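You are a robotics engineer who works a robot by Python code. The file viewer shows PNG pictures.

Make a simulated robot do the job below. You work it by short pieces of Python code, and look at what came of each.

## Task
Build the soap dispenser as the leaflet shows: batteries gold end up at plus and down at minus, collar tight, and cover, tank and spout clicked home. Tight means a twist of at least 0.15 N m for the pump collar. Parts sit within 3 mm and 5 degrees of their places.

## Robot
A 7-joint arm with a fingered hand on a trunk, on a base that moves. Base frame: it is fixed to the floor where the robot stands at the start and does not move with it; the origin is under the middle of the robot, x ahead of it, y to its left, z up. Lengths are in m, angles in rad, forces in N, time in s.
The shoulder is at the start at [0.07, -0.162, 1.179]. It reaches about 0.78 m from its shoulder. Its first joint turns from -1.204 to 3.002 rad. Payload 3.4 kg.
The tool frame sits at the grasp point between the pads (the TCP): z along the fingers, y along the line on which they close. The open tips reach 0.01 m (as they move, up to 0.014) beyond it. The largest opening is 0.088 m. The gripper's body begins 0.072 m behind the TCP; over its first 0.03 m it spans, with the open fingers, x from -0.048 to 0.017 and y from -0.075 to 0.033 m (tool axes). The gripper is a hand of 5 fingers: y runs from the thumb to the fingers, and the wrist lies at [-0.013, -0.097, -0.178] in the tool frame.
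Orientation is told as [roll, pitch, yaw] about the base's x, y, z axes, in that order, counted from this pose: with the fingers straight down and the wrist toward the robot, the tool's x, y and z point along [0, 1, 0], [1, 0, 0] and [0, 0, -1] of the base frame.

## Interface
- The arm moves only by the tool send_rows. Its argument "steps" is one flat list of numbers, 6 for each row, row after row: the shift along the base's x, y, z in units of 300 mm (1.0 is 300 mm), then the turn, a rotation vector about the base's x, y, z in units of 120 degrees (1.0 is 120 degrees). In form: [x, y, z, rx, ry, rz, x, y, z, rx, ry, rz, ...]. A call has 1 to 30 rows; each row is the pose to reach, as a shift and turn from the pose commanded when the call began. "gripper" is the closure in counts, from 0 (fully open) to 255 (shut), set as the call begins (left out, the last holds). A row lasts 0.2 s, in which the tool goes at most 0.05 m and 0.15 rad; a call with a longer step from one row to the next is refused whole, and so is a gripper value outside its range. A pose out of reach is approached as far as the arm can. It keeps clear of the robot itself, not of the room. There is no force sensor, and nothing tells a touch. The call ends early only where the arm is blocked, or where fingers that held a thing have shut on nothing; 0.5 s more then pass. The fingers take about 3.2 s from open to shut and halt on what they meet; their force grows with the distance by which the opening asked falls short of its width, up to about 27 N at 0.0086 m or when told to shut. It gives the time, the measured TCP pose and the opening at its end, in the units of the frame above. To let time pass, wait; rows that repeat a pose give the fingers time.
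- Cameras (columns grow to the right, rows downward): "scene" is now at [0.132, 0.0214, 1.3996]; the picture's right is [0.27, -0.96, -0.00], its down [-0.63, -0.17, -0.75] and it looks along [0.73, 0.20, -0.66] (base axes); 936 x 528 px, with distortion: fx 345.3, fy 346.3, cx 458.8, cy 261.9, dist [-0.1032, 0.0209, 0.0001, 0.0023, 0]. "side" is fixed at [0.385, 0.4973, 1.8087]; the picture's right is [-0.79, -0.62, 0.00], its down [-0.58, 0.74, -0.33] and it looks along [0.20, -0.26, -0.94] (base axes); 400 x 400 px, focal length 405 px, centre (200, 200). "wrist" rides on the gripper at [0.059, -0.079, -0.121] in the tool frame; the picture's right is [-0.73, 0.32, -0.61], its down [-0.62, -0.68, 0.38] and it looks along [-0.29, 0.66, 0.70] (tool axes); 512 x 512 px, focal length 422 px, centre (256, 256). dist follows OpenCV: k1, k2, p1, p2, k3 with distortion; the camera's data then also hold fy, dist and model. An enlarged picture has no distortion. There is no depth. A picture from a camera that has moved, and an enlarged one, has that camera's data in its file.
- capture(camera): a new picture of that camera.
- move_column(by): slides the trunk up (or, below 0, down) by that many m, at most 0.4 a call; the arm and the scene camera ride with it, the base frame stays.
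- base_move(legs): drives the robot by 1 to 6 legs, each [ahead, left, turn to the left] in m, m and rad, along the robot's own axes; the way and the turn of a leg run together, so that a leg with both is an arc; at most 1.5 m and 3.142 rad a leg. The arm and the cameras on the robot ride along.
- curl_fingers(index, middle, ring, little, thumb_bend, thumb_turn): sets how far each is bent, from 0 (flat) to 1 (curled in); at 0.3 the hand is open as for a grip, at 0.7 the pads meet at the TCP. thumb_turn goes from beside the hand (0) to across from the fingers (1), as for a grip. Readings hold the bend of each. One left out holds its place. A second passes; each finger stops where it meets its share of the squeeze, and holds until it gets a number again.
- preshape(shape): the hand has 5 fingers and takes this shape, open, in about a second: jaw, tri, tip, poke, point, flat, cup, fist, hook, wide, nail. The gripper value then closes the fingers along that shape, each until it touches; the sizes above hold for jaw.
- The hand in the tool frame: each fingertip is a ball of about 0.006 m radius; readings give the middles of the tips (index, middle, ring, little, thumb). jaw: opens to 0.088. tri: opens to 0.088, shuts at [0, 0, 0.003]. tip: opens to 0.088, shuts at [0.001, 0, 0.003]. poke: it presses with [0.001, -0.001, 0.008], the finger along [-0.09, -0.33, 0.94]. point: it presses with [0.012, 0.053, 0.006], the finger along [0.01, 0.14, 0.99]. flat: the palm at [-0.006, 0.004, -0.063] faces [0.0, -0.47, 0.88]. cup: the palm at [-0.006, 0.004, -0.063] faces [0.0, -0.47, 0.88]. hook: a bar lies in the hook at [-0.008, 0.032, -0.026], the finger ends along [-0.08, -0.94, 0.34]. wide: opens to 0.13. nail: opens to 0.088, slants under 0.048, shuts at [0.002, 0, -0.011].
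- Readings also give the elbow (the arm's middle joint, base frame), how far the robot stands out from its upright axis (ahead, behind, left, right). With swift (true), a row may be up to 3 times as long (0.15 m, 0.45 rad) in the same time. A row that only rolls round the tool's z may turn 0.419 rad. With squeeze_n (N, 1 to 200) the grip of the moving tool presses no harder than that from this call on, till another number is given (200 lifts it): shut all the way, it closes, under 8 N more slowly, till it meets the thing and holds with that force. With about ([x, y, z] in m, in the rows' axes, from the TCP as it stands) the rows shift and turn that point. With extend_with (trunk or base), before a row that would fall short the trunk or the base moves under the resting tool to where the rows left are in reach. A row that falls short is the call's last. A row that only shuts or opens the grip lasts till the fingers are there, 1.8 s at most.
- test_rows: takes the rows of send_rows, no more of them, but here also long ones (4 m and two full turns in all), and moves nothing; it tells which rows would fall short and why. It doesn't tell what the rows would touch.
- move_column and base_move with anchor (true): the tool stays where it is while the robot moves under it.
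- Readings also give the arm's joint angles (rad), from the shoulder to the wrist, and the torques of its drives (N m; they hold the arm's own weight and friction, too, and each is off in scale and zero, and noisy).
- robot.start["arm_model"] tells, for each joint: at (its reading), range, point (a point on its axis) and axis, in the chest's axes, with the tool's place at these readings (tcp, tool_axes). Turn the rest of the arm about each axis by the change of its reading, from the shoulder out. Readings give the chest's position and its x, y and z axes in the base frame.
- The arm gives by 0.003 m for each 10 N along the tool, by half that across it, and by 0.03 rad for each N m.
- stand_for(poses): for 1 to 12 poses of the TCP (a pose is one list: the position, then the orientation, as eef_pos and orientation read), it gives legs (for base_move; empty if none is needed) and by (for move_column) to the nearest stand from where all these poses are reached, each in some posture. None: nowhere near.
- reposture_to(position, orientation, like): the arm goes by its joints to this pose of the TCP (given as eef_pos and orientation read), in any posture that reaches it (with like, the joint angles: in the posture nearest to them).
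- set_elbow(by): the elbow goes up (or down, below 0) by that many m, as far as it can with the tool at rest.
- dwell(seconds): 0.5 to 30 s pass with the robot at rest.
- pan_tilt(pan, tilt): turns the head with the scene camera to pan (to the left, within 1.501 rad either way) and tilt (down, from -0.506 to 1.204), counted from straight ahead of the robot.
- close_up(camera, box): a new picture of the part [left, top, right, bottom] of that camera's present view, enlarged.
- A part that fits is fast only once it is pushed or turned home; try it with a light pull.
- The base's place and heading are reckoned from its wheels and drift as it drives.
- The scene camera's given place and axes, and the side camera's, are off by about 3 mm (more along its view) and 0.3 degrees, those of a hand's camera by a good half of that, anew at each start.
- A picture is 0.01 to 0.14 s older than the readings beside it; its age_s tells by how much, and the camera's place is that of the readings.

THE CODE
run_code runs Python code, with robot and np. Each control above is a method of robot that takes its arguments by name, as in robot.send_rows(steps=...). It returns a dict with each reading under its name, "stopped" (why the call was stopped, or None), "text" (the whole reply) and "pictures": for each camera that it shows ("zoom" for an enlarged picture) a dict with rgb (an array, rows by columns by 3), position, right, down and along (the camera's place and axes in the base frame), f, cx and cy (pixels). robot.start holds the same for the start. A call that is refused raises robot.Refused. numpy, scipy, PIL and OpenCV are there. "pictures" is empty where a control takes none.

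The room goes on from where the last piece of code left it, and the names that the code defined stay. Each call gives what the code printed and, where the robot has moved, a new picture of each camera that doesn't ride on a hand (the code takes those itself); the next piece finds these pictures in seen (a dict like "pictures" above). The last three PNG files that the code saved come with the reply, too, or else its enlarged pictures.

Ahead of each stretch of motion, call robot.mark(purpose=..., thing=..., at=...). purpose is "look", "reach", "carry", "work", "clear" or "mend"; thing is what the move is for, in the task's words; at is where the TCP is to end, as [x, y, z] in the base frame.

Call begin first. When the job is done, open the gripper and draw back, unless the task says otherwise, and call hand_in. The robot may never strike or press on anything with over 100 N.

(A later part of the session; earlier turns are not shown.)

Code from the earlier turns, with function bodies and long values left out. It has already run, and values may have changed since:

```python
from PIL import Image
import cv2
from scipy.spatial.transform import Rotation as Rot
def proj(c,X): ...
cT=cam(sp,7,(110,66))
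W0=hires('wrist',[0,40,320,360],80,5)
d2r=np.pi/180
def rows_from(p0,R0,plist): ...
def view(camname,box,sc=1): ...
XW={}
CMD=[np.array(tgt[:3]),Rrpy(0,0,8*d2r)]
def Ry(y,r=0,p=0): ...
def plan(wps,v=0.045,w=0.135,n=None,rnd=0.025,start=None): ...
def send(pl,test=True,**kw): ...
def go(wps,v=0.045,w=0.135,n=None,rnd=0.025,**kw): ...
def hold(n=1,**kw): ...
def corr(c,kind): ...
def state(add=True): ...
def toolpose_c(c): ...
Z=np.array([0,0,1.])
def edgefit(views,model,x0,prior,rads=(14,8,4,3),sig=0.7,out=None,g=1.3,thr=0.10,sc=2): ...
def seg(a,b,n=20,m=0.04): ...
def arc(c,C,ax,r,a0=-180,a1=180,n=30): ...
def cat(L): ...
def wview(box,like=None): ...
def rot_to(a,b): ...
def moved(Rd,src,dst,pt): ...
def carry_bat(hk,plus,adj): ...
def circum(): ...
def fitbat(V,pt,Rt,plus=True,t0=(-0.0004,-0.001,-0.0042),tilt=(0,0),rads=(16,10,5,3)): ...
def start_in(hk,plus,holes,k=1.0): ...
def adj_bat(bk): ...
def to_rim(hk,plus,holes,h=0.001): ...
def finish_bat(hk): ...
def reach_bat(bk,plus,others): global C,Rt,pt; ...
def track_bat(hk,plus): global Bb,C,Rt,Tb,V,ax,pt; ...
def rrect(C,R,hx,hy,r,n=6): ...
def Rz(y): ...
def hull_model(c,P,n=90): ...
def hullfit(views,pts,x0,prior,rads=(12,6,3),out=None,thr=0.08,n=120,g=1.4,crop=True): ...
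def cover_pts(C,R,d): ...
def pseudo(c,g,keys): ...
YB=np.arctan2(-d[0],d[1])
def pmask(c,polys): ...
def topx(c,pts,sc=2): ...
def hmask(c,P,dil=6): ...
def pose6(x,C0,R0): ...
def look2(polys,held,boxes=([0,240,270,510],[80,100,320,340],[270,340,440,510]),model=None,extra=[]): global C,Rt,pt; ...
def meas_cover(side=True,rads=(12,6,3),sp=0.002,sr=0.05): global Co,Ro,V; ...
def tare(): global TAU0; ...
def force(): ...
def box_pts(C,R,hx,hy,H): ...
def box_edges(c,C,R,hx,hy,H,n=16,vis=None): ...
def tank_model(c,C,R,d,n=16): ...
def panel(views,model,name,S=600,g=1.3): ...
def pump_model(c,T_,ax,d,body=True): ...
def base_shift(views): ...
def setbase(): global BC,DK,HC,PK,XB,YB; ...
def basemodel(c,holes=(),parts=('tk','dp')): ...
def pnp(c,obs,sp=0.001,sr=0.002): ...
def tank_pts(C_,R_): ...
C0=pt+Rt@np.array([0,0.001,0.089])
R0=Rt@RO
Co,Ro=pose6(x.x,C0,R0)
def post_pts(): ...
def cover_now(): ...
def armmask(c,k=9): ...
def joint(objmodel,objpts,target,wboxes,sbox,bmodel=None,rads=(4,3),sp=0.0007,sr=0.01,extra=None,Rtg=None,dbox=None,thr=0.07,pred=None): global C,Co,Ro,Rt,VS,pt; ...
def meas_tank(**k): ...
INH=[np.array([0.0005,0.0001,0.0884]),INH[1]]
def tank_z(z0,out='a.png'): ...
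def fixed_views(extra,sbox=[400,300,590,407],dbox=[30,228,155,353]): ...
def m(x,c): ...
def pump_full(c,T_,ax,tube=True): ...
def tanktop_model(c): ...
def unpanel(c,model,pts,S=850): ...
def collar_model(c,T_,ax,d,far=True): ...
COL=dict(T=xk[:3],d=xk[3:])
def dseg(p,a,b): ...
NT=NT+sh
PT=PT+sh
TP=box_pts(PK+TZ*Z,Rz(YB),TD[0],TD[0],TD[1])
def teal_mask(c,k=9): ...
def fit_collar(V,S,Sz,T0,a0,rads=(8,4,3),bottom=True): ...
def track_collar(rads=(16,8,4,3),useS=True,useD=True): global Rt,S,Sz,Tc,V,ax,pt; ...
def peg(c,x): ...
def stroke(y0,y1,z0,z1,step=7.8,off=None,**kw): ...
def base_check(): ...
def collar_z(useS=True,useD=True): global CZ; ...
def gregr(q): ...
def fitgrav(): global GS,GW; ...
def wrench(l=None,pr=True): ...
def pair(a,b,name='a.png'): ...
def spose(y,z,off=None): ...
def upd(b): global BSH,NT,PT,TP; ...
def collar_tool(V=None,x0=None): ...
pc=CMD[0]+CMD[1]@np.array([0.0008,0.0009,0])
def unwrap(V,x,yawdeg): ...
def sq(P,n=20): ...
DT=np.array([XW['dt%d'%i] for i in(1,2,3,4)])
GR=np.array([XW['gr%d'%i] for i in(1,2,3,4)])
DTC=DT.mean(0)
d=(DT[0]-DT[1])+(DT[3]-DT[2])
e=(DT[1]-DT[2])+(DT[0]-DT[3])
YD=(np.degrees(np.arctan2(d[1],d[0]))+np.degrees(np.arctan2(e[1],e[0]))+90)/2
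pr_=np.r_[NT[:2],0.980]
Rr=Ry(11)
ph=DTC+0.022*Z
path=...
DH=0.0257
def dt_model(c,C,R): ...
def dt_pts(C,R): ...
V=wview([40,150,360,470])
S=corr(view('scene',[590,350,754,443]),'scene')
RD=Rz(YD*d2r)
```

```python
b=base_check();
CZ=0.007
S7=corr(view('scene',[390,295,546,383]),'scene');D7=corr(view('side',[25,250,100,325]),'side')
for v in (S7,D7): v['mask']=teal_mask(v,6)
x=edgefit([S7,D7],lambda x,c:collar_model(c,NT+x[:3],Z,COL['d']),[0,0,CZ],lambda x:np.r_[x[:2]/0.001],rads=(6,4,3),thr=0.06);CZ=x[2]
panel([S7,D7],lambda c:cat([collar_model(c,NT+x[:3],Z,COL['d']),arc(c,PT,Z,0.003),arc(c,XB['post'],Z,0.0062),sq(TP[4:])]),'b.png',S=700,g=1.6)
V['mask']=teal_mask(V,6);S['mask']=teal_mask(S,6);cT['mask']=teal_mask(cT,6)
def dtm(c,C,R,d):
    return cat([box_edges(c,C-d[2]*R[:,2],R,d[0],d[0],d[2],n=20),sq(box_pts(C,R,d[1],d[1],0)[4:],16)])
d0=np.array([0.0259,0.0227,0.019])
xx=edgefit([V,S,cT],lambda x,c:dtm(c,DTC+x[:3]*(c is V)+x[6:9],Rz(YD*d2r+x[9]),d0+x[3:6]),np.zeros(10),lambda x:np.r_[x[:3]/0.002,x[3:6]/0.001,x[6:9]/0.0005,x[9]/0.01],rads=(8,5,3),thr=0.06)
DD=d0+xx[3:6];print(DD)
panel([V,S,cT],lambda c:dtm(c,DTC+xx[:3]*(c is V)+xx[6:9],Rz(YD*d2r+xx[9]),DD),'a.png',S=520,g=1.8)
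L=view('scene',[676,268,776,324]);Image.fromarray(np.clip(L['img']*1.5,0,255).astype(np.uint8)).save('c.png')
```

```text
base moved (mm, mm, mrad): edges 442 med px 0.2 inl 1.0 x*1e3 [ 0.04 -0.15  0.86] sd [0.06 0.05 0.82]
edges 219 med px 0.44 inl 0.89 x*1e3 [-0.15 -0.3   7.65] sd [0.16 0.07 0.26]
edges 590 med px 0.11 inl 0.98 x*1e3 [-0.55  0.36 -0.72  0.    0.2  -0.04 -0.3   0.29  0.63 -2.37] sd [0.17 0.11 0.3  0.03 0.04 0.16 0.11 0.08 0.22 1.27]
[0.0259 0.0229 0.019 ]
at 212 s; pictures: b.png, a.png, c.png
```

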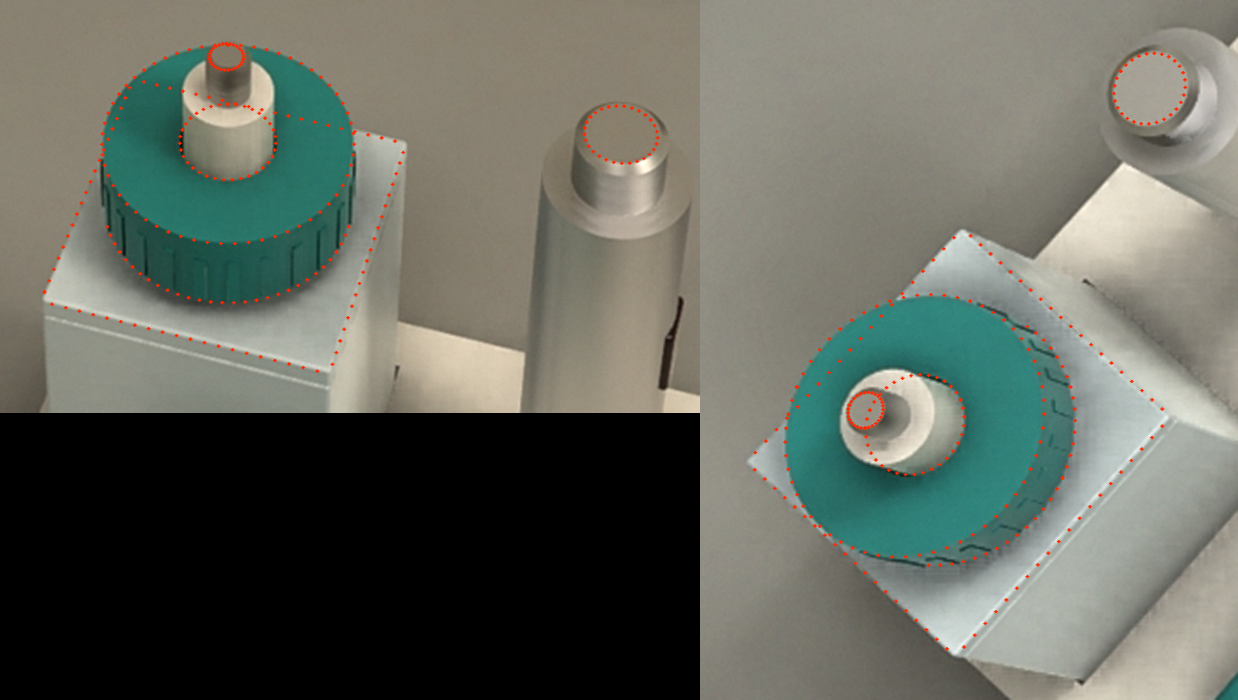

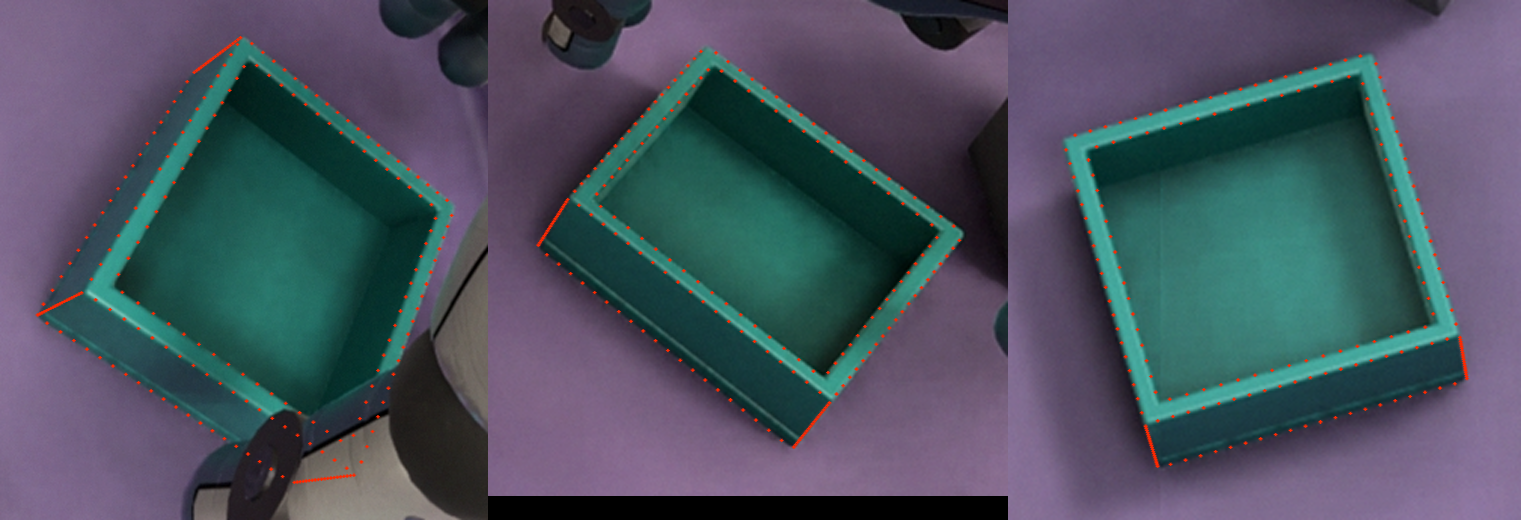

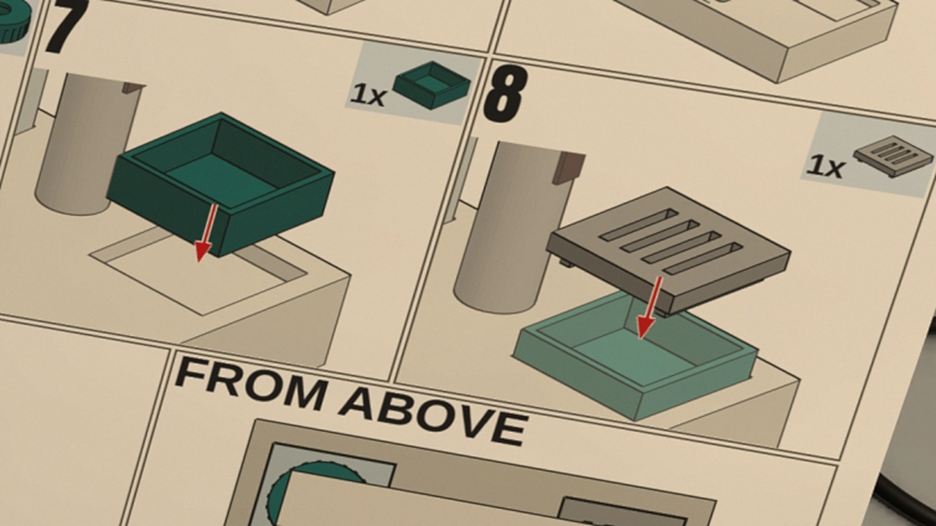

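```python
pt,Rt=toolpose_c(V);Cw=DTC+xx[:3]+xx[6:9]
Rg=Ry(YD-0.1)
pg=CMD[0]+(Cw-Rg@np.array([0,-0.001,-0.0004])-pt);print(pg)
go([(pg,Rg)],n=4)
hold(7,gripper=255,squeeze_n=12)
p,R=state();wrench()
def dt_model(c,C,R): return dtm(c,C,R,DD)
def dt_pts(C,R): return box_pts(C-DD[2]*R[:,2],R,DD[0],DD[0],DD[2])
V=wview([70,180,360,470]);V['mask']=teal_mask(V,6);pt,Rt=toolpose_c(V)
RO_=Ry(0).T@np.eye(3)
C0=pt+Rt@np.array([0,-0.001,-0.0004]);R0=Rt@RO_
x=edgefit([V],lambda x,c:dt_model(c,*pose6(x,C0,R0)),np.zeros(6),lambda x:np.r_[x[:3]/0.002,x[3:]/0.02],rads=(10,6,3),thr=0.06)
Co,Ro=pose6(x,C0,R0);INH[0]=Rt.T@(Co-pt);INH[1]=Rt.T@Ro;print(INH[0],Co)
panel([V],lambda c:dt_model(c,Co,Ro),'a.png',S=800,g=1.8)
```

```text
[0.7048 0.2269 0.8739]
Traceback (most recent call last):
  File "code108", line 4, in <module>
    go([(pg,Rg)],n=4)
    ~~^^^^^^^^^^^^^^^
  File "code22", line 41, in go
    def go(wps,v=0.045,w=0.135,n=None,rnd=0.025,**kw): return send(plan(wps,v,w,n,rnd),**kw)
                                                              ~~~~^^^^^^^^^^^^^^^^^^^^^^^^^^
  File "code22", line 32, in send
    if 'would fall short: row' in t: raise RuntimeError(t)
                                     ^^^^^^^^^^^^^^^^^^^^^
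RuntimeError: would fall short: row 11, 12, 13, 14, 15, 16, 17, 18, 19, 20, 21, 22, 23, 24, 25, 26 (row 11: joint 6 at its end (1 is at the shoulder); short by 0.001 m and 0.14 rad; no clear posture reaches the last pose from here; with extend_with the robot looks for a place from which the rows are in reach)
fingertips at the last pose, as now bent (base frame): [[0.664, 0.22, 0.877], [0.668, 0.206, 0.877], [0.718, 0.21, 0.827], [0.722, 0.201, 0.822], [0.745, 0.242, 0.876]]
at 212 s; pictures: scene, side
```

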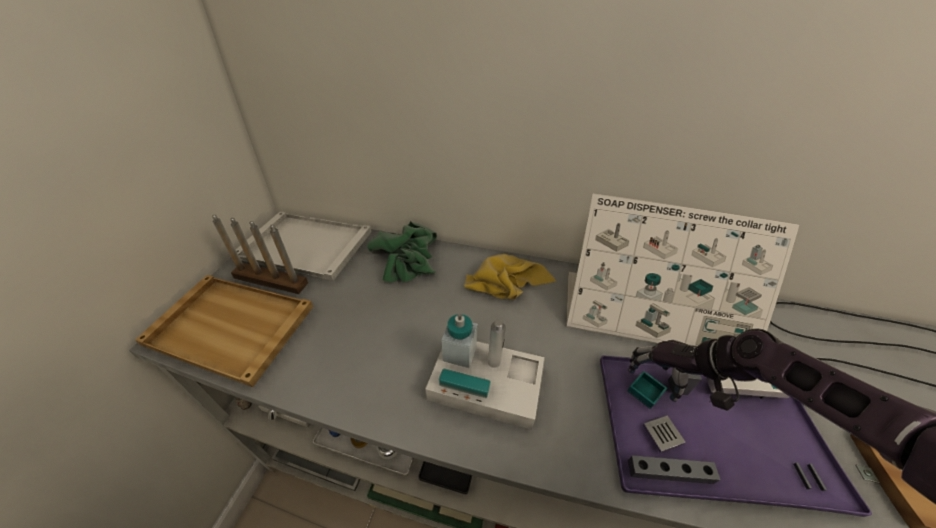

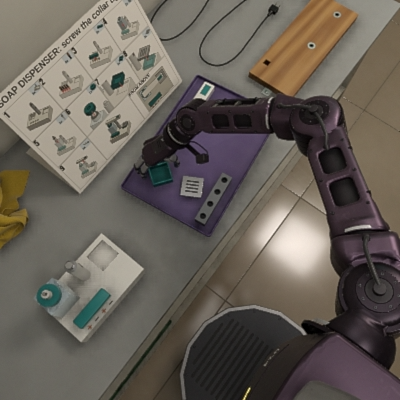

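```python
import types,dis
def gl(f):
    s=set()
    def rec(co):
        for i in dis.get_instructions(co):
            if i.opname=='LOAD_GLOBAL': s.add(i.argval)
        for k in co.co_consts:
            if isinstance(k,types.CodeType): rec(k)
    rec(f.__code__);return s
G_=globals();use={}
for n_,f_ in list(G_.items()):
    if isinstance(f_,types.FunctionType) and f_.__globals__ is G_:
        for v_ in gl(f_):
            if v_ in G_ and not isinstance(G_[v_],(types.ModuleType,type)) and (not callable(G_[v_]) or v_ in('sq','upd','unwrap','gl','g1')): use.setdefault(v_,[]).append(n_)
for k_ in sorted(use): print(k_,use[k_])
```

```text
AP ['fk']
AX ['fk', 'gregr']
BC ['base_shift', 'setbase', 'base_check', 'upd']
BK ['setbase']
BSH ['setbase', 'fixed_views', 'upd']
Bb ['meas_bat', 'to_rim', 'start_in', 'track_bat']
C ['meas_bat', 'reach_bat', 'track_bat', 'look2', 'meas_cover', 'joint']
CL ['track_collar']
CMD ['plan', 'send', 'hold', 'state', 'moved', 'carry_bat', 'meas_bat', 'to_rim', 'start_in', 'finish_bat', 'reach_bat', 'track_bat', 'look2', 'joint', 'track_collar']
COL ['fit_collar', 'track_collar', 'collar_z', 'collar_tool']
CONTACT ['fitgrav']
COV ['meas_cover', 'cover_now']
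CZ ['collar_z']
Co ['meas_cover', 'joint']
DH ['dt_model', 'dt_pts']
DK ['setbase']
GR ['reg', 'BA']
GS ['fitgrav', 'wrench']
GW ['fitgrav', 'wrench']
HANDP ['joint', 'tank_z']
HC ['meas_cover', 'cover_now']
INH ['meas_cover', 'joint']
LAST ['stand', 'state', 'carry_bat', 'circum', 'tare', 'force', 'wrench']
LEVEL ['BA']
LOG ['rep', 'state', 'fitgrav']
MNT ['BA', 'corr', 'toolpose_c']
NT ['fit_collar', 'track_collar', 'spose', 'collar_z', 'upd']
OBS ['addobs', 'BA']
OFF ['spose']
PK ['m', 'setbase', 'meas_tank', 'tank_z', 'tanktop_model', 'base_check']
PT ['upd']
PUMP ['pump_full']
QL ['ik', 'best']
RD ['Rrpy']
Ro ['meas_cover', 'joint']
Rt ['meas_bat', 'to_rim', 'start_in', 'reach_bat', 'adj_bat', 'track_bat', 'meas_cover', 'joint', 'track_collar']
S ['track_collar']
SAMP ['mount', 'state']
SH ['swivel']
SIGM ['BA']
SIGV ['BA']
ST0 ['BA', 'corr']
Sz ['track_collar']
TA0 ['fk']
TAU0 ['force']
TCP0 ['fk']
TC_P ['mount', 'toolpose', 'toolpose_c']
TC_R ['toolpose', 'toolpose_c']
TD ['m', 'tank_pts', 'meas_tank', 'tank_z', 'tanktop_model']
TH_MASK ['track_bat']
TP ['upd']
TZ ['tanktop_model', 'base_check']
Tb ['meas_bat', 'to_rim', 'start_in', 'finish_bat', 'track_bat']
Tc ['track_collar']
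V ['meas_bat', 'track_bat', 'meas_cover', 'track_collar']
VS ['joint']
XB ['basemodel', 'setbase', 'post_pts', 'tanktop_model']
XW ['BA', 'm_rack', 'rackmodel', 'carry_bat', 'meas_bat', 'to_rim', 'start_in', 'finish_bat', 'reach_bat', 'adj_bat', 'track_bat', 'pseudo', 'setbase']
YB ['m', 'meas_cover', 'setbase', 'cover_now', 'joint', 'tank_z', 'tanktop_model', 'base_check']
Z ['m', 'm_rack', 'rackmodel', 'to_rim', 'reach_bat', 'post_pts', 'tank_z', 'tanktop_model', 'peg', 'base_check', 'collar_z', 'gregr', 'collar_tool']
ax ['to_rim', 'track_bat', 'track_collar']
d2r ['feas', 'rows_from', 'best', 'rep', 'Ry', 'arc', 'fitbat', 'track_bat', 'rrect', 'meas_cover', 'setbase', 'joint', 'fit_collar', 'track_collar', 'unwrap']
fing ['meas_cover', 'joint']
poses ['up']
pt ['meas_bat', 'to_rim', 'start_in', 'finish_bat', 'reach_bat', 'adj_bat', 'track_bat', 'look2', 'meas_cover', 'joint', 'track_collar']
q0 ['fk', 'gregr']
robot ['mosaic', 'zoom', 'send', 'wv', 'carry_bat', 'finish_bat', 'reach_bat']
sq ['dt_model', 'dtm']
thumb ['meas_cover', 'joint', 'fit_collar', 'track_collar']
xr ['m_bat', 'rackmodel']
at 212 s; pictures: none, as the robot has not moved
```

```python
RD=np.array([[0,1,0],[1,0,0],[0,0,-1.]])
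assert np.allclose(Ry(YD),CMD[1],atol=1e-6)
_send0=send
def send(pl,test=True,**kw):
    for p_,R_ in pl: assert R_[2,2]<-0.98 and p_[2]>0.86,'guard'
    return _send0(pl,test,**kw)
pt,Rt=toolpose_c(V);Cw=DTC+xx[:3]+xx[6:9]
Rg=Ry(YD-0.1)
pg=CMD[0]+(Cw-Rg@np.array([0,-0.001,-0.0004])-pt);print(pg)
go([(pg,Rg)],n=4)
hold(7,gripper=255,squeeze_n=12)
p,R=state();wrench()
def dt_model(c,C,R): return dtm(c,C,R,DD)
def dt_pts(C,R): return box_pts(C-DD[2]*R[:,2],R,DD[0],DD[0],DD[2])
V=wview([70,180,360,470]);V['mask']=teal_mask(V,6);pt,Rt=toolpose_c(V)
RO_=Ry(0).T@np.eye(3)
C0_=pt+Rt@np.array([0,-0.001,-0.0004]);R0_=Rt@RO_
x=edgefit([V],lambda x,c:dt_model(c,*pose6(x,C0_,R0_)),np.zeros(6),lambda x:np.r_[x[:3]/0.002,x[3:]/0.02],rads=(10,6,3),thr=0.06)
Co,Ro=pose6(x,C0_,R0_);INH[0]=Rt.T@(Co-pt);INH[1]=Rt.T@Ro;print(INH[0],Co)
panel([V],lambda c:dt_model(c,Co,Ro),'a.png',S=800,g=1.8)
```

```text
[0.7063 0.228  0.8731]
t 213.0 pos [0.7053, 0.2284, 0.8725] rpy(deg) [ 0.06 -0.06 55.  ] w 0.0684 stop None
   q [1.203, 0.857, -1.719, 1.175, 2.126, -0.627, -1.031] tau [10.41, 3.21, 4.68, 0.08, 0.26, 0.31, 0.04] chest [0.1574, 0.4644, 1.259]
{"joints allow a turn about the tool's z of": [0.175, -0.698]}
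t 215.5 pos [0.7051, 0.2284, 0.8726] rpy(deg) [ 0.06 -0.06 55.  ] w 0.0466 stop None
   q [1.203, 0.859, -1.719, 1.175, 2.124, -0.627, -1.031] tau [10.53, 3.25, 4.71, -0.22, 0.26, 0.24, 0.04] chest [0.1573, 0.4644, 1.259]
{"joints allow a turn about the tool's z of": [0.175, -0.698]}
tool [0.7057 0.2282 0.8725] err mm [-0.68  0.13 -0.59] rot err mrad [ 2.1 -0.3 -1.2]
tips [[0.0075, 0.0309, 0.0021], [-0.0061, 0.0305, 0.0028], [-0.0216, -0.0044, -0.0539], [-0.0297, -0.0066, -0.0585], [-0.0002, -0.0296, 0.0029]] [0.48, 0.48, 1.0, 1.0, 0.49, 1.0]
t 215.5 F [ 0.3 -0.1 -0. ] Mz 0.045 +- 0.074
edges 154 med px 0.15 inl 0.94 x*1e3 [ 0.89  0.91 -0.03 -6.05 -0.88  3.33] sd [0.17 0.1  0.32 4.36 3.42 1.88]
[-0.0002  0.0003 -0.0004] [0.706  0.2283 0.8729]
at 216 s; pictures: scene, side, a.png
```

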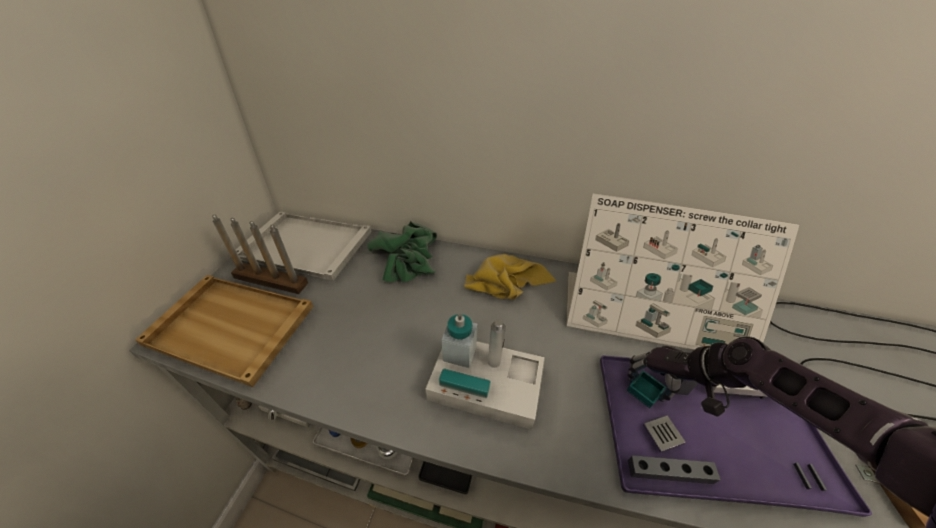

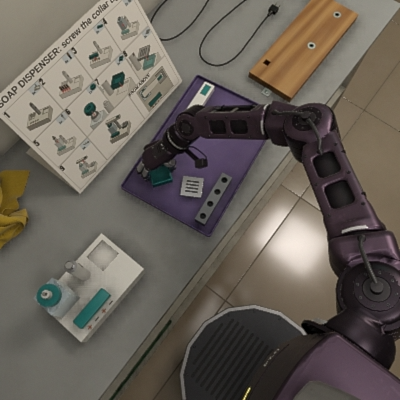

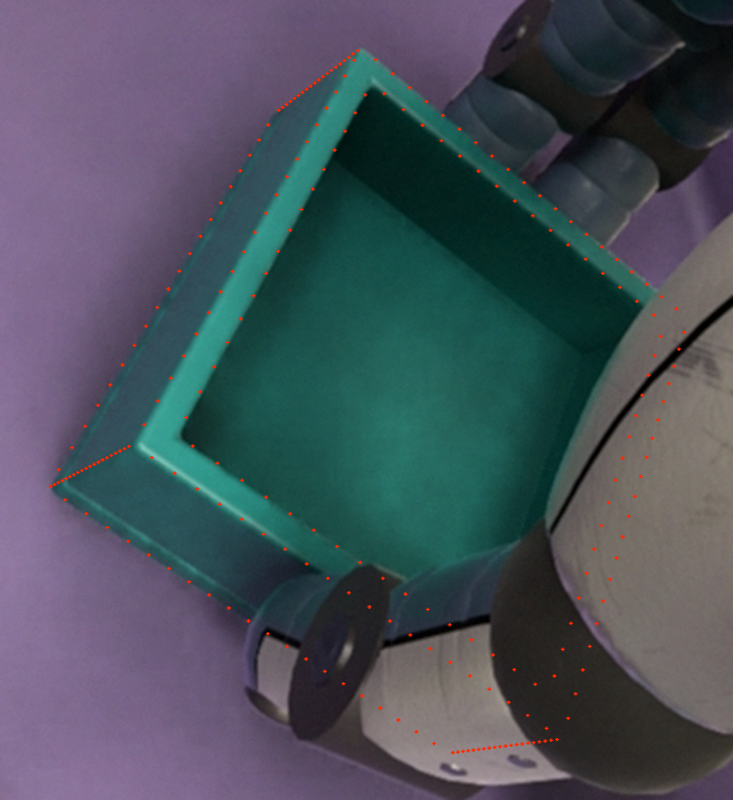

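```python
DS=DK+(DD[2]-0.008)*Z
robot.mark(purpose='carry',thing='drip tray',at=[float(v) for v in DS])
Rp=Ry(YB/d2r-0.15);ph=DS+0.016*Z-Rp@INH[0]
go([(CMD[0]+0.075*Z,Ry(YD-3)),(ph+np.array([0,0,0.045]),Rp),(ph,Rp)],rnd=0.03)
state();wrench()
bm2=lambda c:basemodel(c,(),('dp',))
EX=lambda:[post_pts(),cover_now(),TP]
joint(dt_model,dt_pts,DS,[[0,160,340,500]],[456,318,592,395],bmodel=bm2,extra=EX(),rads=(6,4,3),sp=0.001,sr=0.03,thr=0.06)
```

```text
t 218.4 pos [0.671, 0.472, 0.9168] rpy(deg) [ 0.34 -0.06 -1.03] w 0.0466 stop None
   q [1.386, 0.354, -1.913, 1.74, 0.623, -1.229, 1.733] tau [11.2, 0.61, 5.2, 0.54, -0.48, 0.03, 0.04] chest [0.1575, 0.4644, 1.2597]
{"joints allow a turn about the tool's z of": [1.571, -1.047]}
tool [0.6715 0.4719 0.9179] err mm [ 0.4   0.8  -0.15] rot err mrad [ 6.4 -3.2  3.2]
tips [[0.0075, 0.0309, 0.0021], [-0.0061, 0.0305, 0.0028], [-0.0223, -0.0036, -0.0549], [-0.0309, -0.0046, -0.0586], [-0.0002, -0.0296, 0.0029]] [0.48, 0.48, 1.0, 1.0, 0.49, 1.0]
t 218.4 F [-0.2 -0.2  0.5] Mz 0.079 +- 0.065
edges 36 med px 0.04 inl 0.92 x*1e3 [-0.06 -0.18 -0.06 -0.43  0.25  0.54] sd [0.33 0.33 0.42 1.82 1.85 1.76]
dP [-0.6 -0.3 -0.4] tool [0.6709 0.4714 0.9174] err [-0.25  0.34 -0.64]
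edges 31 med px 0.14 inl 0.97 x*1e3 [-0.05  0.01 -0.07 -0.02  0.08  0.04] sd [0.29 0.24 0.36 0.35 0.33 0.38]
edges 212 med px 0.48 inl 0.94 x*1e3 [ -0.26   0.19   0.22 -17.33  -3.14   1.77] sd [0.13 0.06 0.22 3.76 4.01 1.81]
in tool [-0.     -0.     -0.0006] rot vs target deg [-0.89 -0.09  0.36] offset mm [-0.51  0.54 15.58]
at 218 s; pictures: scene, side, a.png
```

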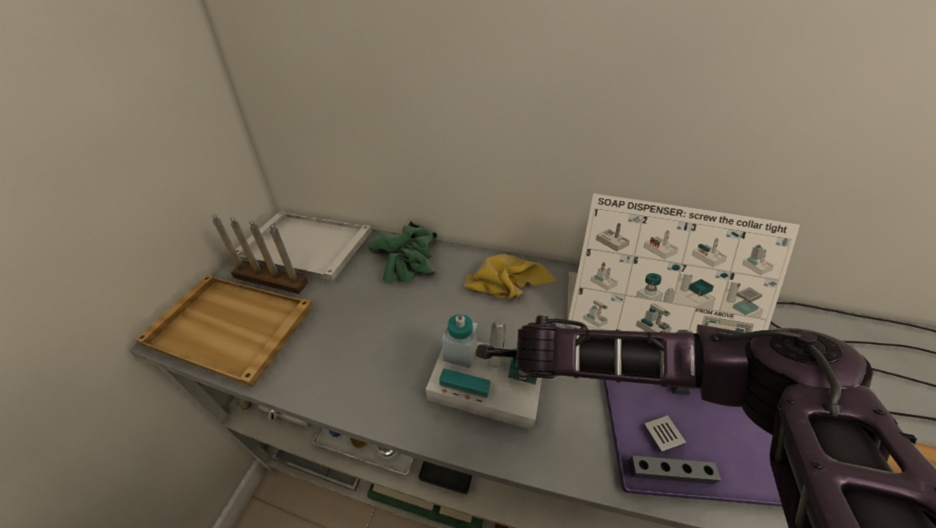

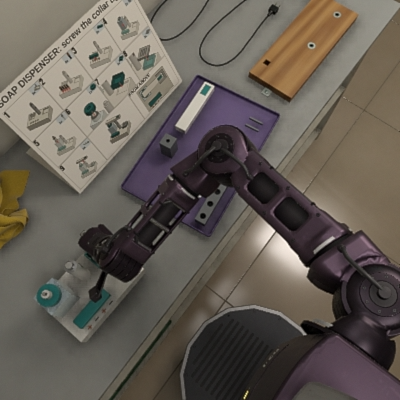

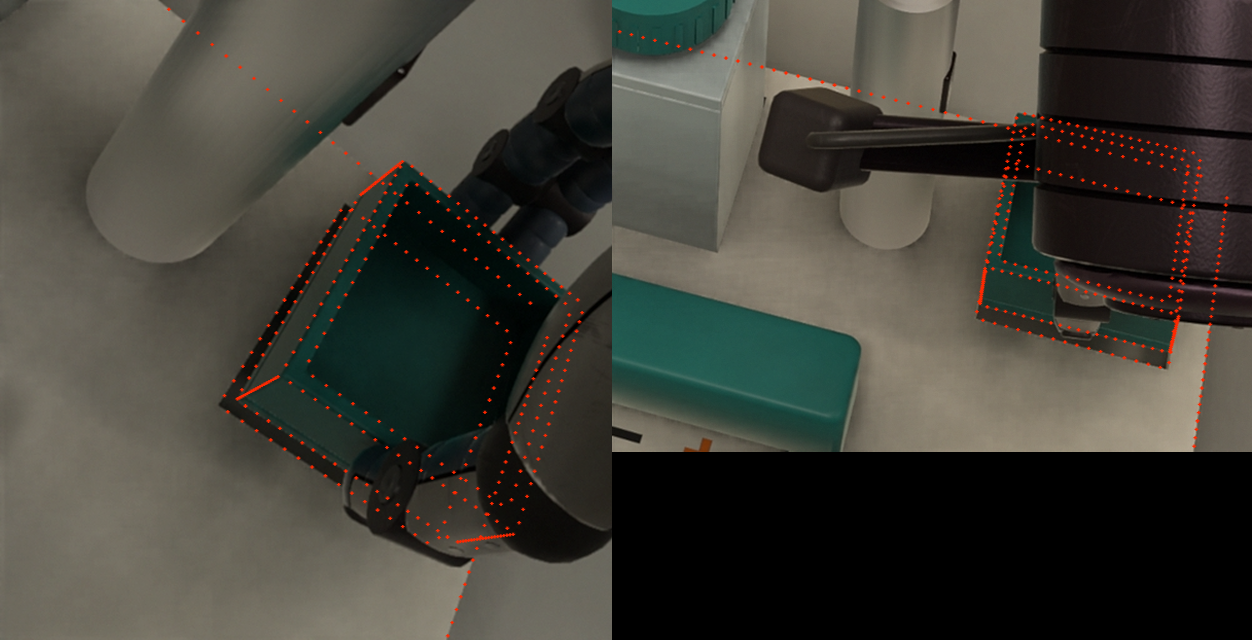

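```python
rv=Rot.from_matrix(Ro@Rz(YB).T).as_rotvec();Rd=Rot.from_rotvec(-rv*[0.6,0.6,1]).as_matrix()
Bo=Co-DD[2]*Ro[:,2]
tg=moved(Rd,Bo,DK+0.002*Z,pt);print(tg[0]-CMD[0])
go([tg],n=3)
state();wrench()
joint(dt_model,dt_pts,DS,[[0,160,340,500]],[456,318,592,395],bmodel=bm2,extra=EX(),rads=(4,3),sp=0.0007,sr=0.01,thr=0.06)
print('bottom',(Co-DD[2]*Ro[:,2]-DK)*1e3)
```

```text
[ 0.0005 -0.0004 -0.0056]
t 219.3 pos [0.6712, 0.4696, 0.914] rpy(deg) [ 0.46 -0.06 -1.43] w 0.0466 stop None
   q [1.375, 0.354, -1.913, 1.728, 0.618, -1.223, 1.737] tau [10.87, 0.75, 4.99, 0.12, -0.46, 0.0, 0.02] chest [0.1575, 0.4644, 1.2596]
{"joints allow a turn about the tool's z of": [1.571, -1.047]}
tool [0.6724 0.4705 0.9123] err mm [ 0.81 -0.17 -0.17] rot err mrad [-2.1 -3.5  0.7]
tips [[0.0075, 0.0309, 0.0021], [-0.0061, 0.0305, 0.0028], [-0.0223, -0.0036, -0.0549], [-0.0309, -0.0046, -0.0586], [-0.0002, -0.0296, 0.0029]] [0.48, 0.48, 1.0, 1.0, 0.49, 1.0]
t 219.3 F [ 0.9 -0.2 -0.8] Mz 0.082 +- 0.065
edges 35 med px 0.1 inl 0.97 x*1e3 [-0.25  0.42  0.61 -0.13  0.15  0.51] sd [0.32 0.32 0.43 1.86 1.86 1.79]
dP [-0.3 -0.3 -0.2] tool [0.6719 0.4706 0.9127] err [ 0.23 -0.03  0.24]
edges 32 med px 0.2 inl 1.0 x*1e3 [-0.04  0.23 -0.1   0.11  0.09  0.12] sd [0.29 0.24 0.36 0.35 0.33 0.38]
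edges 210 med px 0.47 inl 0.89 x*1e3 [-0.41  0.22  0.68 -0.4   5.1  -3.49] sd [0.12 0.06 0.21 3.55 3.63 1.74]
in tool [ 0.0002 -0.0004 -0.0013] rot vs target deg [-0.85  0.24 -0.34] offset mm [ 0.06 -0.04 11.56]
bottom [-0.0223 -0.3171  3.5637]
at 219 s; pictures: scene, side, a.png
```

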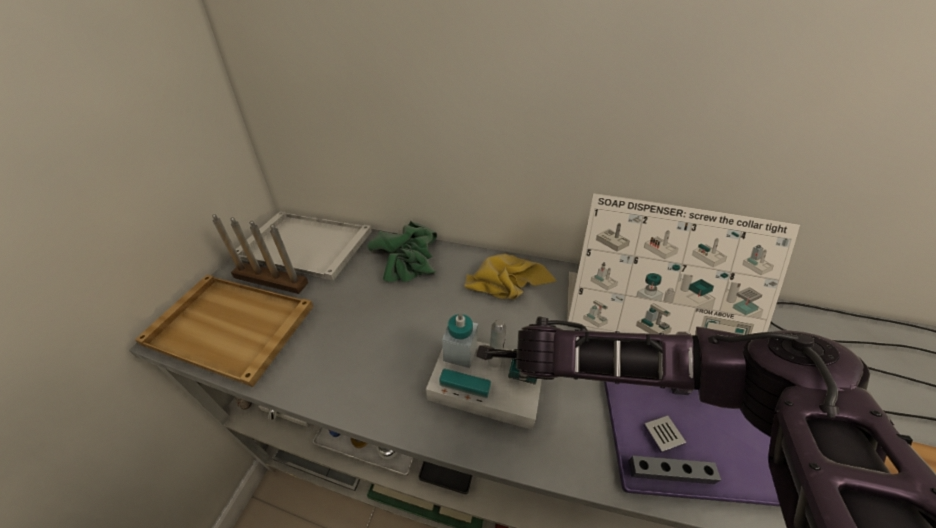

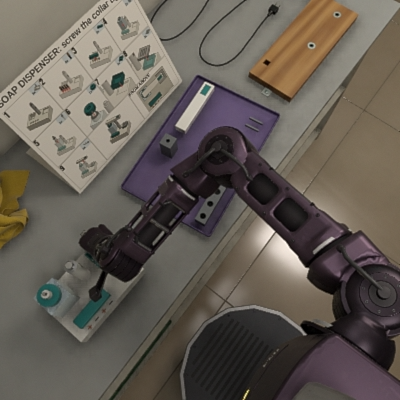

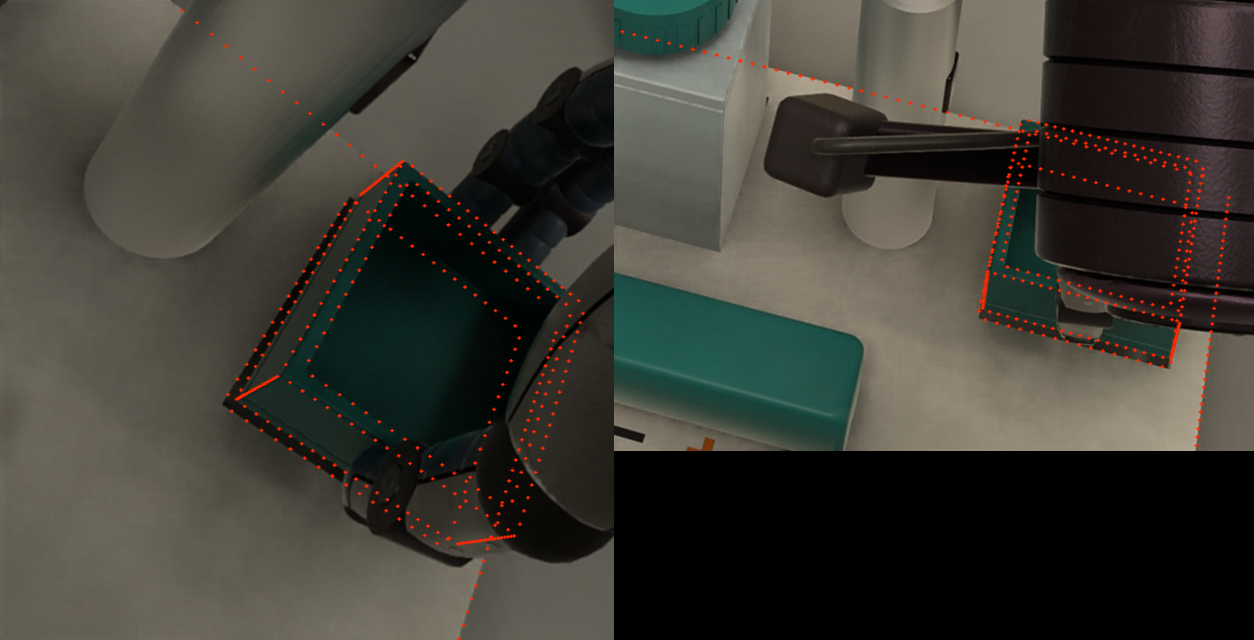

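```python
S8=corr(view('scene',[450,330,606,418]),'scene')
uv=proj(S8,np.array([XB['dp_FL'],XB['dp_FR']]));print(uv)
im=S8['img'][int(uv[0,1])-120:int(uv[1,1])+30,int(uv[0,0])-30:int(uv[1,0])+50]
Image.fromarray(np.clip(cv2.resize(im,None,fx=5,fy=5,interpolation=cv2.INTER_CUBIC)*2.0,0,255).astype(np.uint8)).save('a.png')
V8=wview([100,250,270,420]);Image.fromarray(np.clip(cv2.resize(V8['img'],None,fx=1.7,fy=1.7,interpolation=cv2.INTER_CUBIC)*3.0,0,255).astype(np.uint8)).save('b.png')
```

```text
[[341.7719 273.7417]
 [503.0301 316.6052]]
at 219 s; pictures: a.png, b.png
```

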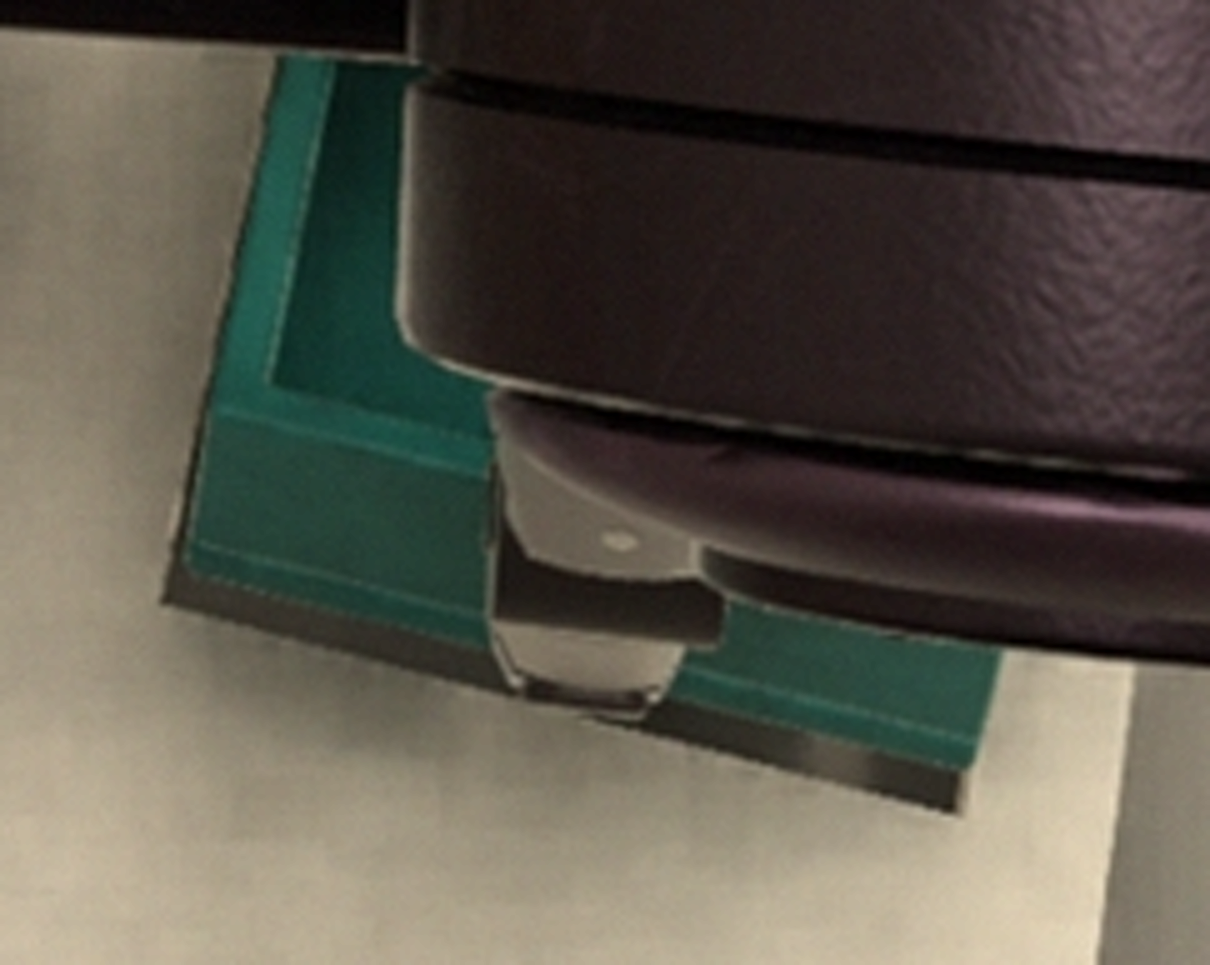

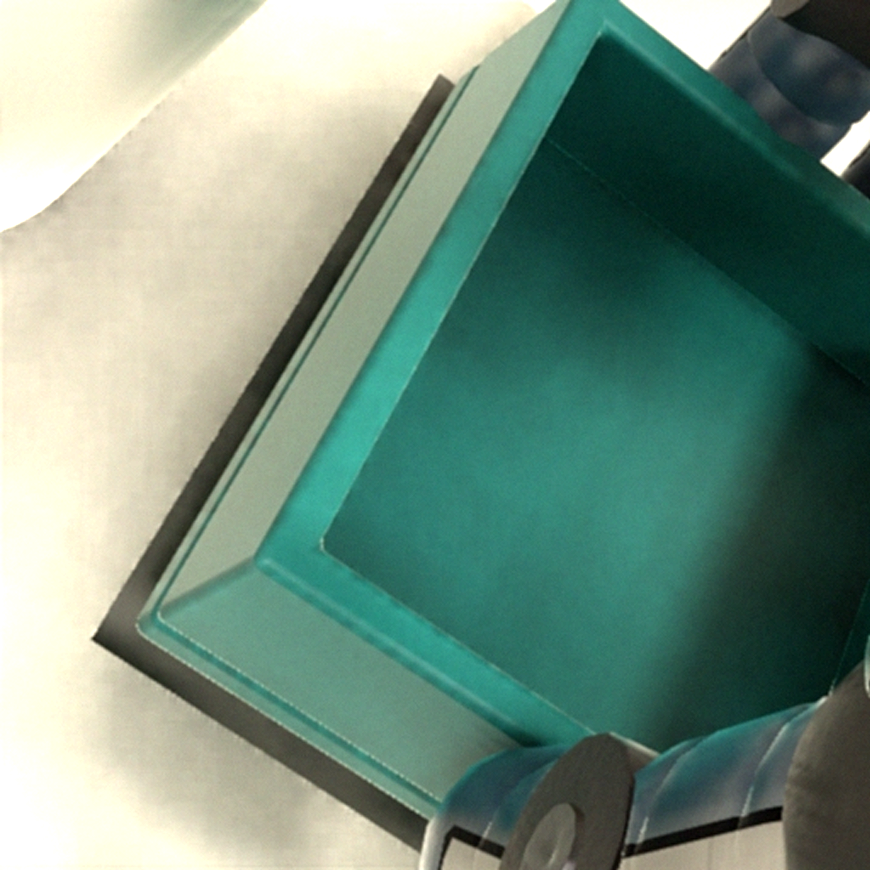

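```python
rv=Rot.from_matrix(Ro@Rz(YB).T).as_rotvec();Rd=Rot.from_rotvec(-rv*[0.4,0.4,0.7]).as_matrix()
Bo=Co-DD[2]*Ro[:,2]
tg=moved(Rd,Bo,DK-0.008*Z,pt);print(tg[0]-CMD[0])
send([(tg[0]+dz*Z,tg[1]) for dz in(0.0098,0.008,0.006,0.0035,0.0013,0.0)])
state();wrench()
joint(dt_model,dt_pts,DS,[[0,160,340,500]],[456,318,592,395],bmodel=bm2,extra=EX(),rads=(4,3),sp=0.0007,sr=0.01,thr=0.06)
V8=wview([100,250,270,420]);Image.fromarray(np.clip(cv2.resize(V8['img'],None,fx=1.7,fy=1.7,interpolation=cv2.INTER_CUBIC)*2.3,0,255).astype(np.uint8)).save('b.png')
```

```text
[-0.      0.0002 -0.0116]
t 220.7 pos [0.6727, 0.4712, 0.9019] rpy(deg) [ 0.86 -0.06 -1.49] w 0.0464 stop None
   q [1.349, 0.351, -1.915, 1.703, 0.595, -1.201, 1.74] tau [9.84, 0.83, 4.26, 0.11, -0.3, 0.09, 0.08] chest [0.1572, 0.4643, 1.2597]
{"joints allow a turn about the tool's z of": [1.571, -1.047]}
tool [0.6716 0.4701 0.9023] err mm [-0.06 -0.83  1.37] rot err mrad [ 0.7  2.1 -3.4]
tips [[0.0072, 0.029, 0.0032], [-0.0061, 0.0305, 0.0028], [-0.0223, -0.0036, -0.0549], [-0.0309, -0.0046, -0.0586], [-0.0002, -0.0296, 0.0029]] [0.49, 0.49, 1.0, 1.0, 0.49, 1.0]
t 220.7 F [ 1.2  0.1 -3.6] Mz 0.040 +- 0.064
edges 16 med px 0.05 inl 1.0 x*1e3 [-0.03 -0.2   0.12 -0.1   0.   -0.1 ] sd [0.65 0.57 0.71 1.86 1.88 1.91]
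dP [ 0.5  1.2 -0.1] tool [0.672  0.471  0.9023] err [0.37 0.11 1.44]
edges 21 med px 0.06 inl 1.0 x*1e3 [-0.1   0.19 -0.09  0.11  0.1   0.07] sd [0.31 0.24 0.36 0.35 0.33 0.38]
edges 159 med px 0.44 inl 0.86 x*1e3 [-0.36  0.02  0.35  1.47  2.12 -3.06] sd [0.15 0.07 0.25 4.64 4.33 1.97]
in tool [ 0.0002 -0.0008 -0.0016] rot vs target deg [-0.26  0.58 -0.55] offset mm [-0.16  0.33  1.56]
at 221 s; pictures: scene, side, a.png, b.png
```

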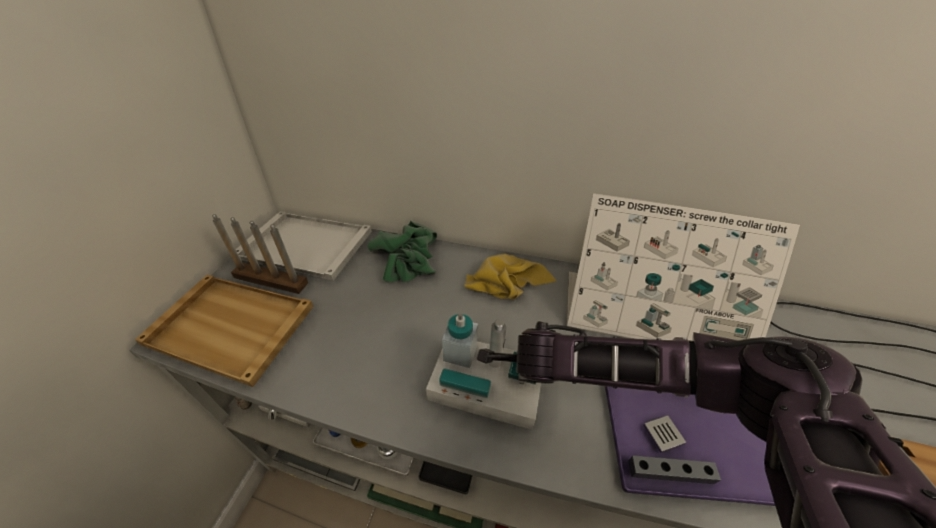

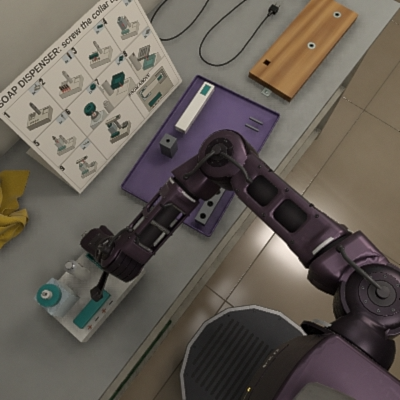

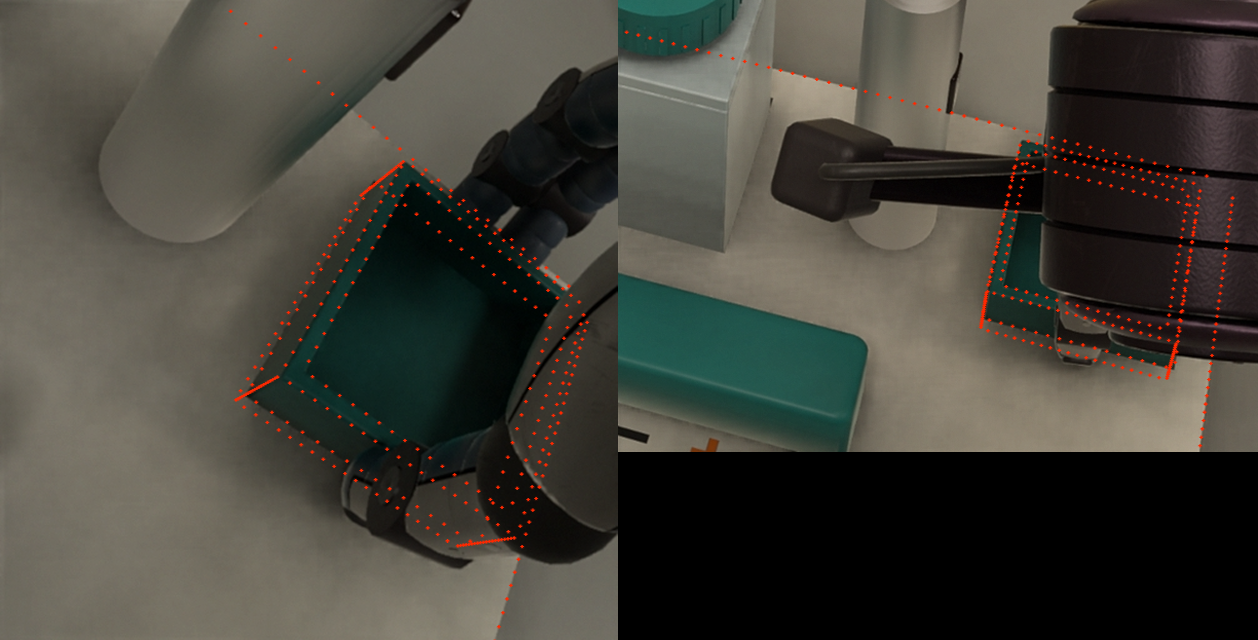

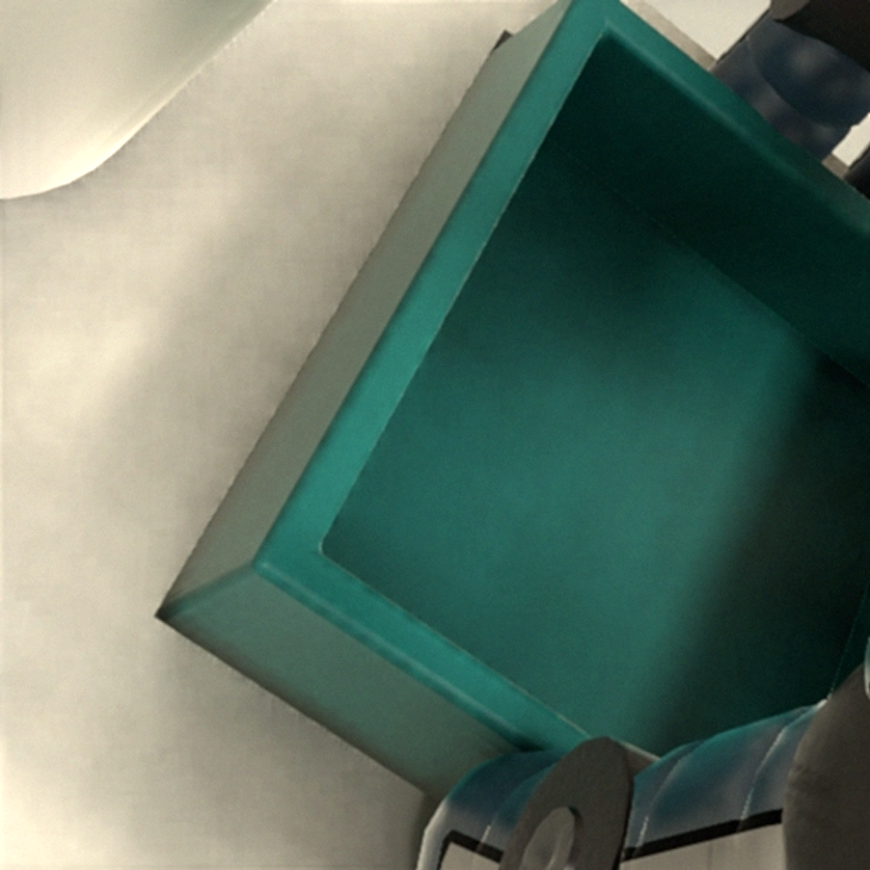

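```python
print({k:v for k,v in XW.items() if k.startswith('r') or k.startswith('b') and not k.startswith('base')})
GP=np.array([XW['gr%d'%i] for i in(1,2,3,4)]);GC=GP.mean(0)
d=(GP[0]-GP[3])+(GP[1]-GP[2]);e=(GP[0]-GP[1])+(GP[3]-GP[2])
YG=(np.degrees(np.arctan2(d[1],d[0]))+np.degrees(np.arctan2(e[1],e[0]))-90)/2;print(GC,YG)
S9=corr(view('scene',[606,400,762,488]),'scene');D9=corr(view('side',[165,155,240,230]),'side')
tips=np.array([[0.0065,0.041,0.003],[-0.007,0.041,0.003],[0,-0.042,0.003]])@Ry(YG).T+GC
panel([S9,D9],lambda c:cat([sq(GP)]+[arc(c,t,Z,0.008) for t in tips]+[arc(c,GC,Z,0.065)]),'a.png',S=750,g=1.6)
```

```text
{'b1': array([0.5509, 0.2508, 0.9076]), 'b2': array([0.556 , 0.2152, 0.9074]), 'b3': array([0.561 , 0.1796, 0.9075]), 'b4': array([0.566 , 0.1438, 0.9076]), 'rackFL': array([0.5352, 0.2642, 0.8752]), 'rackFR': array([0.5549, 0.1262, 0.8746]), 'rackFRb': array([0.5552, 0.1262, 0.8533])}
[0.6213 0.2042 0.8659] 30.125960263533756
at 221 s; pictures: a.png
```

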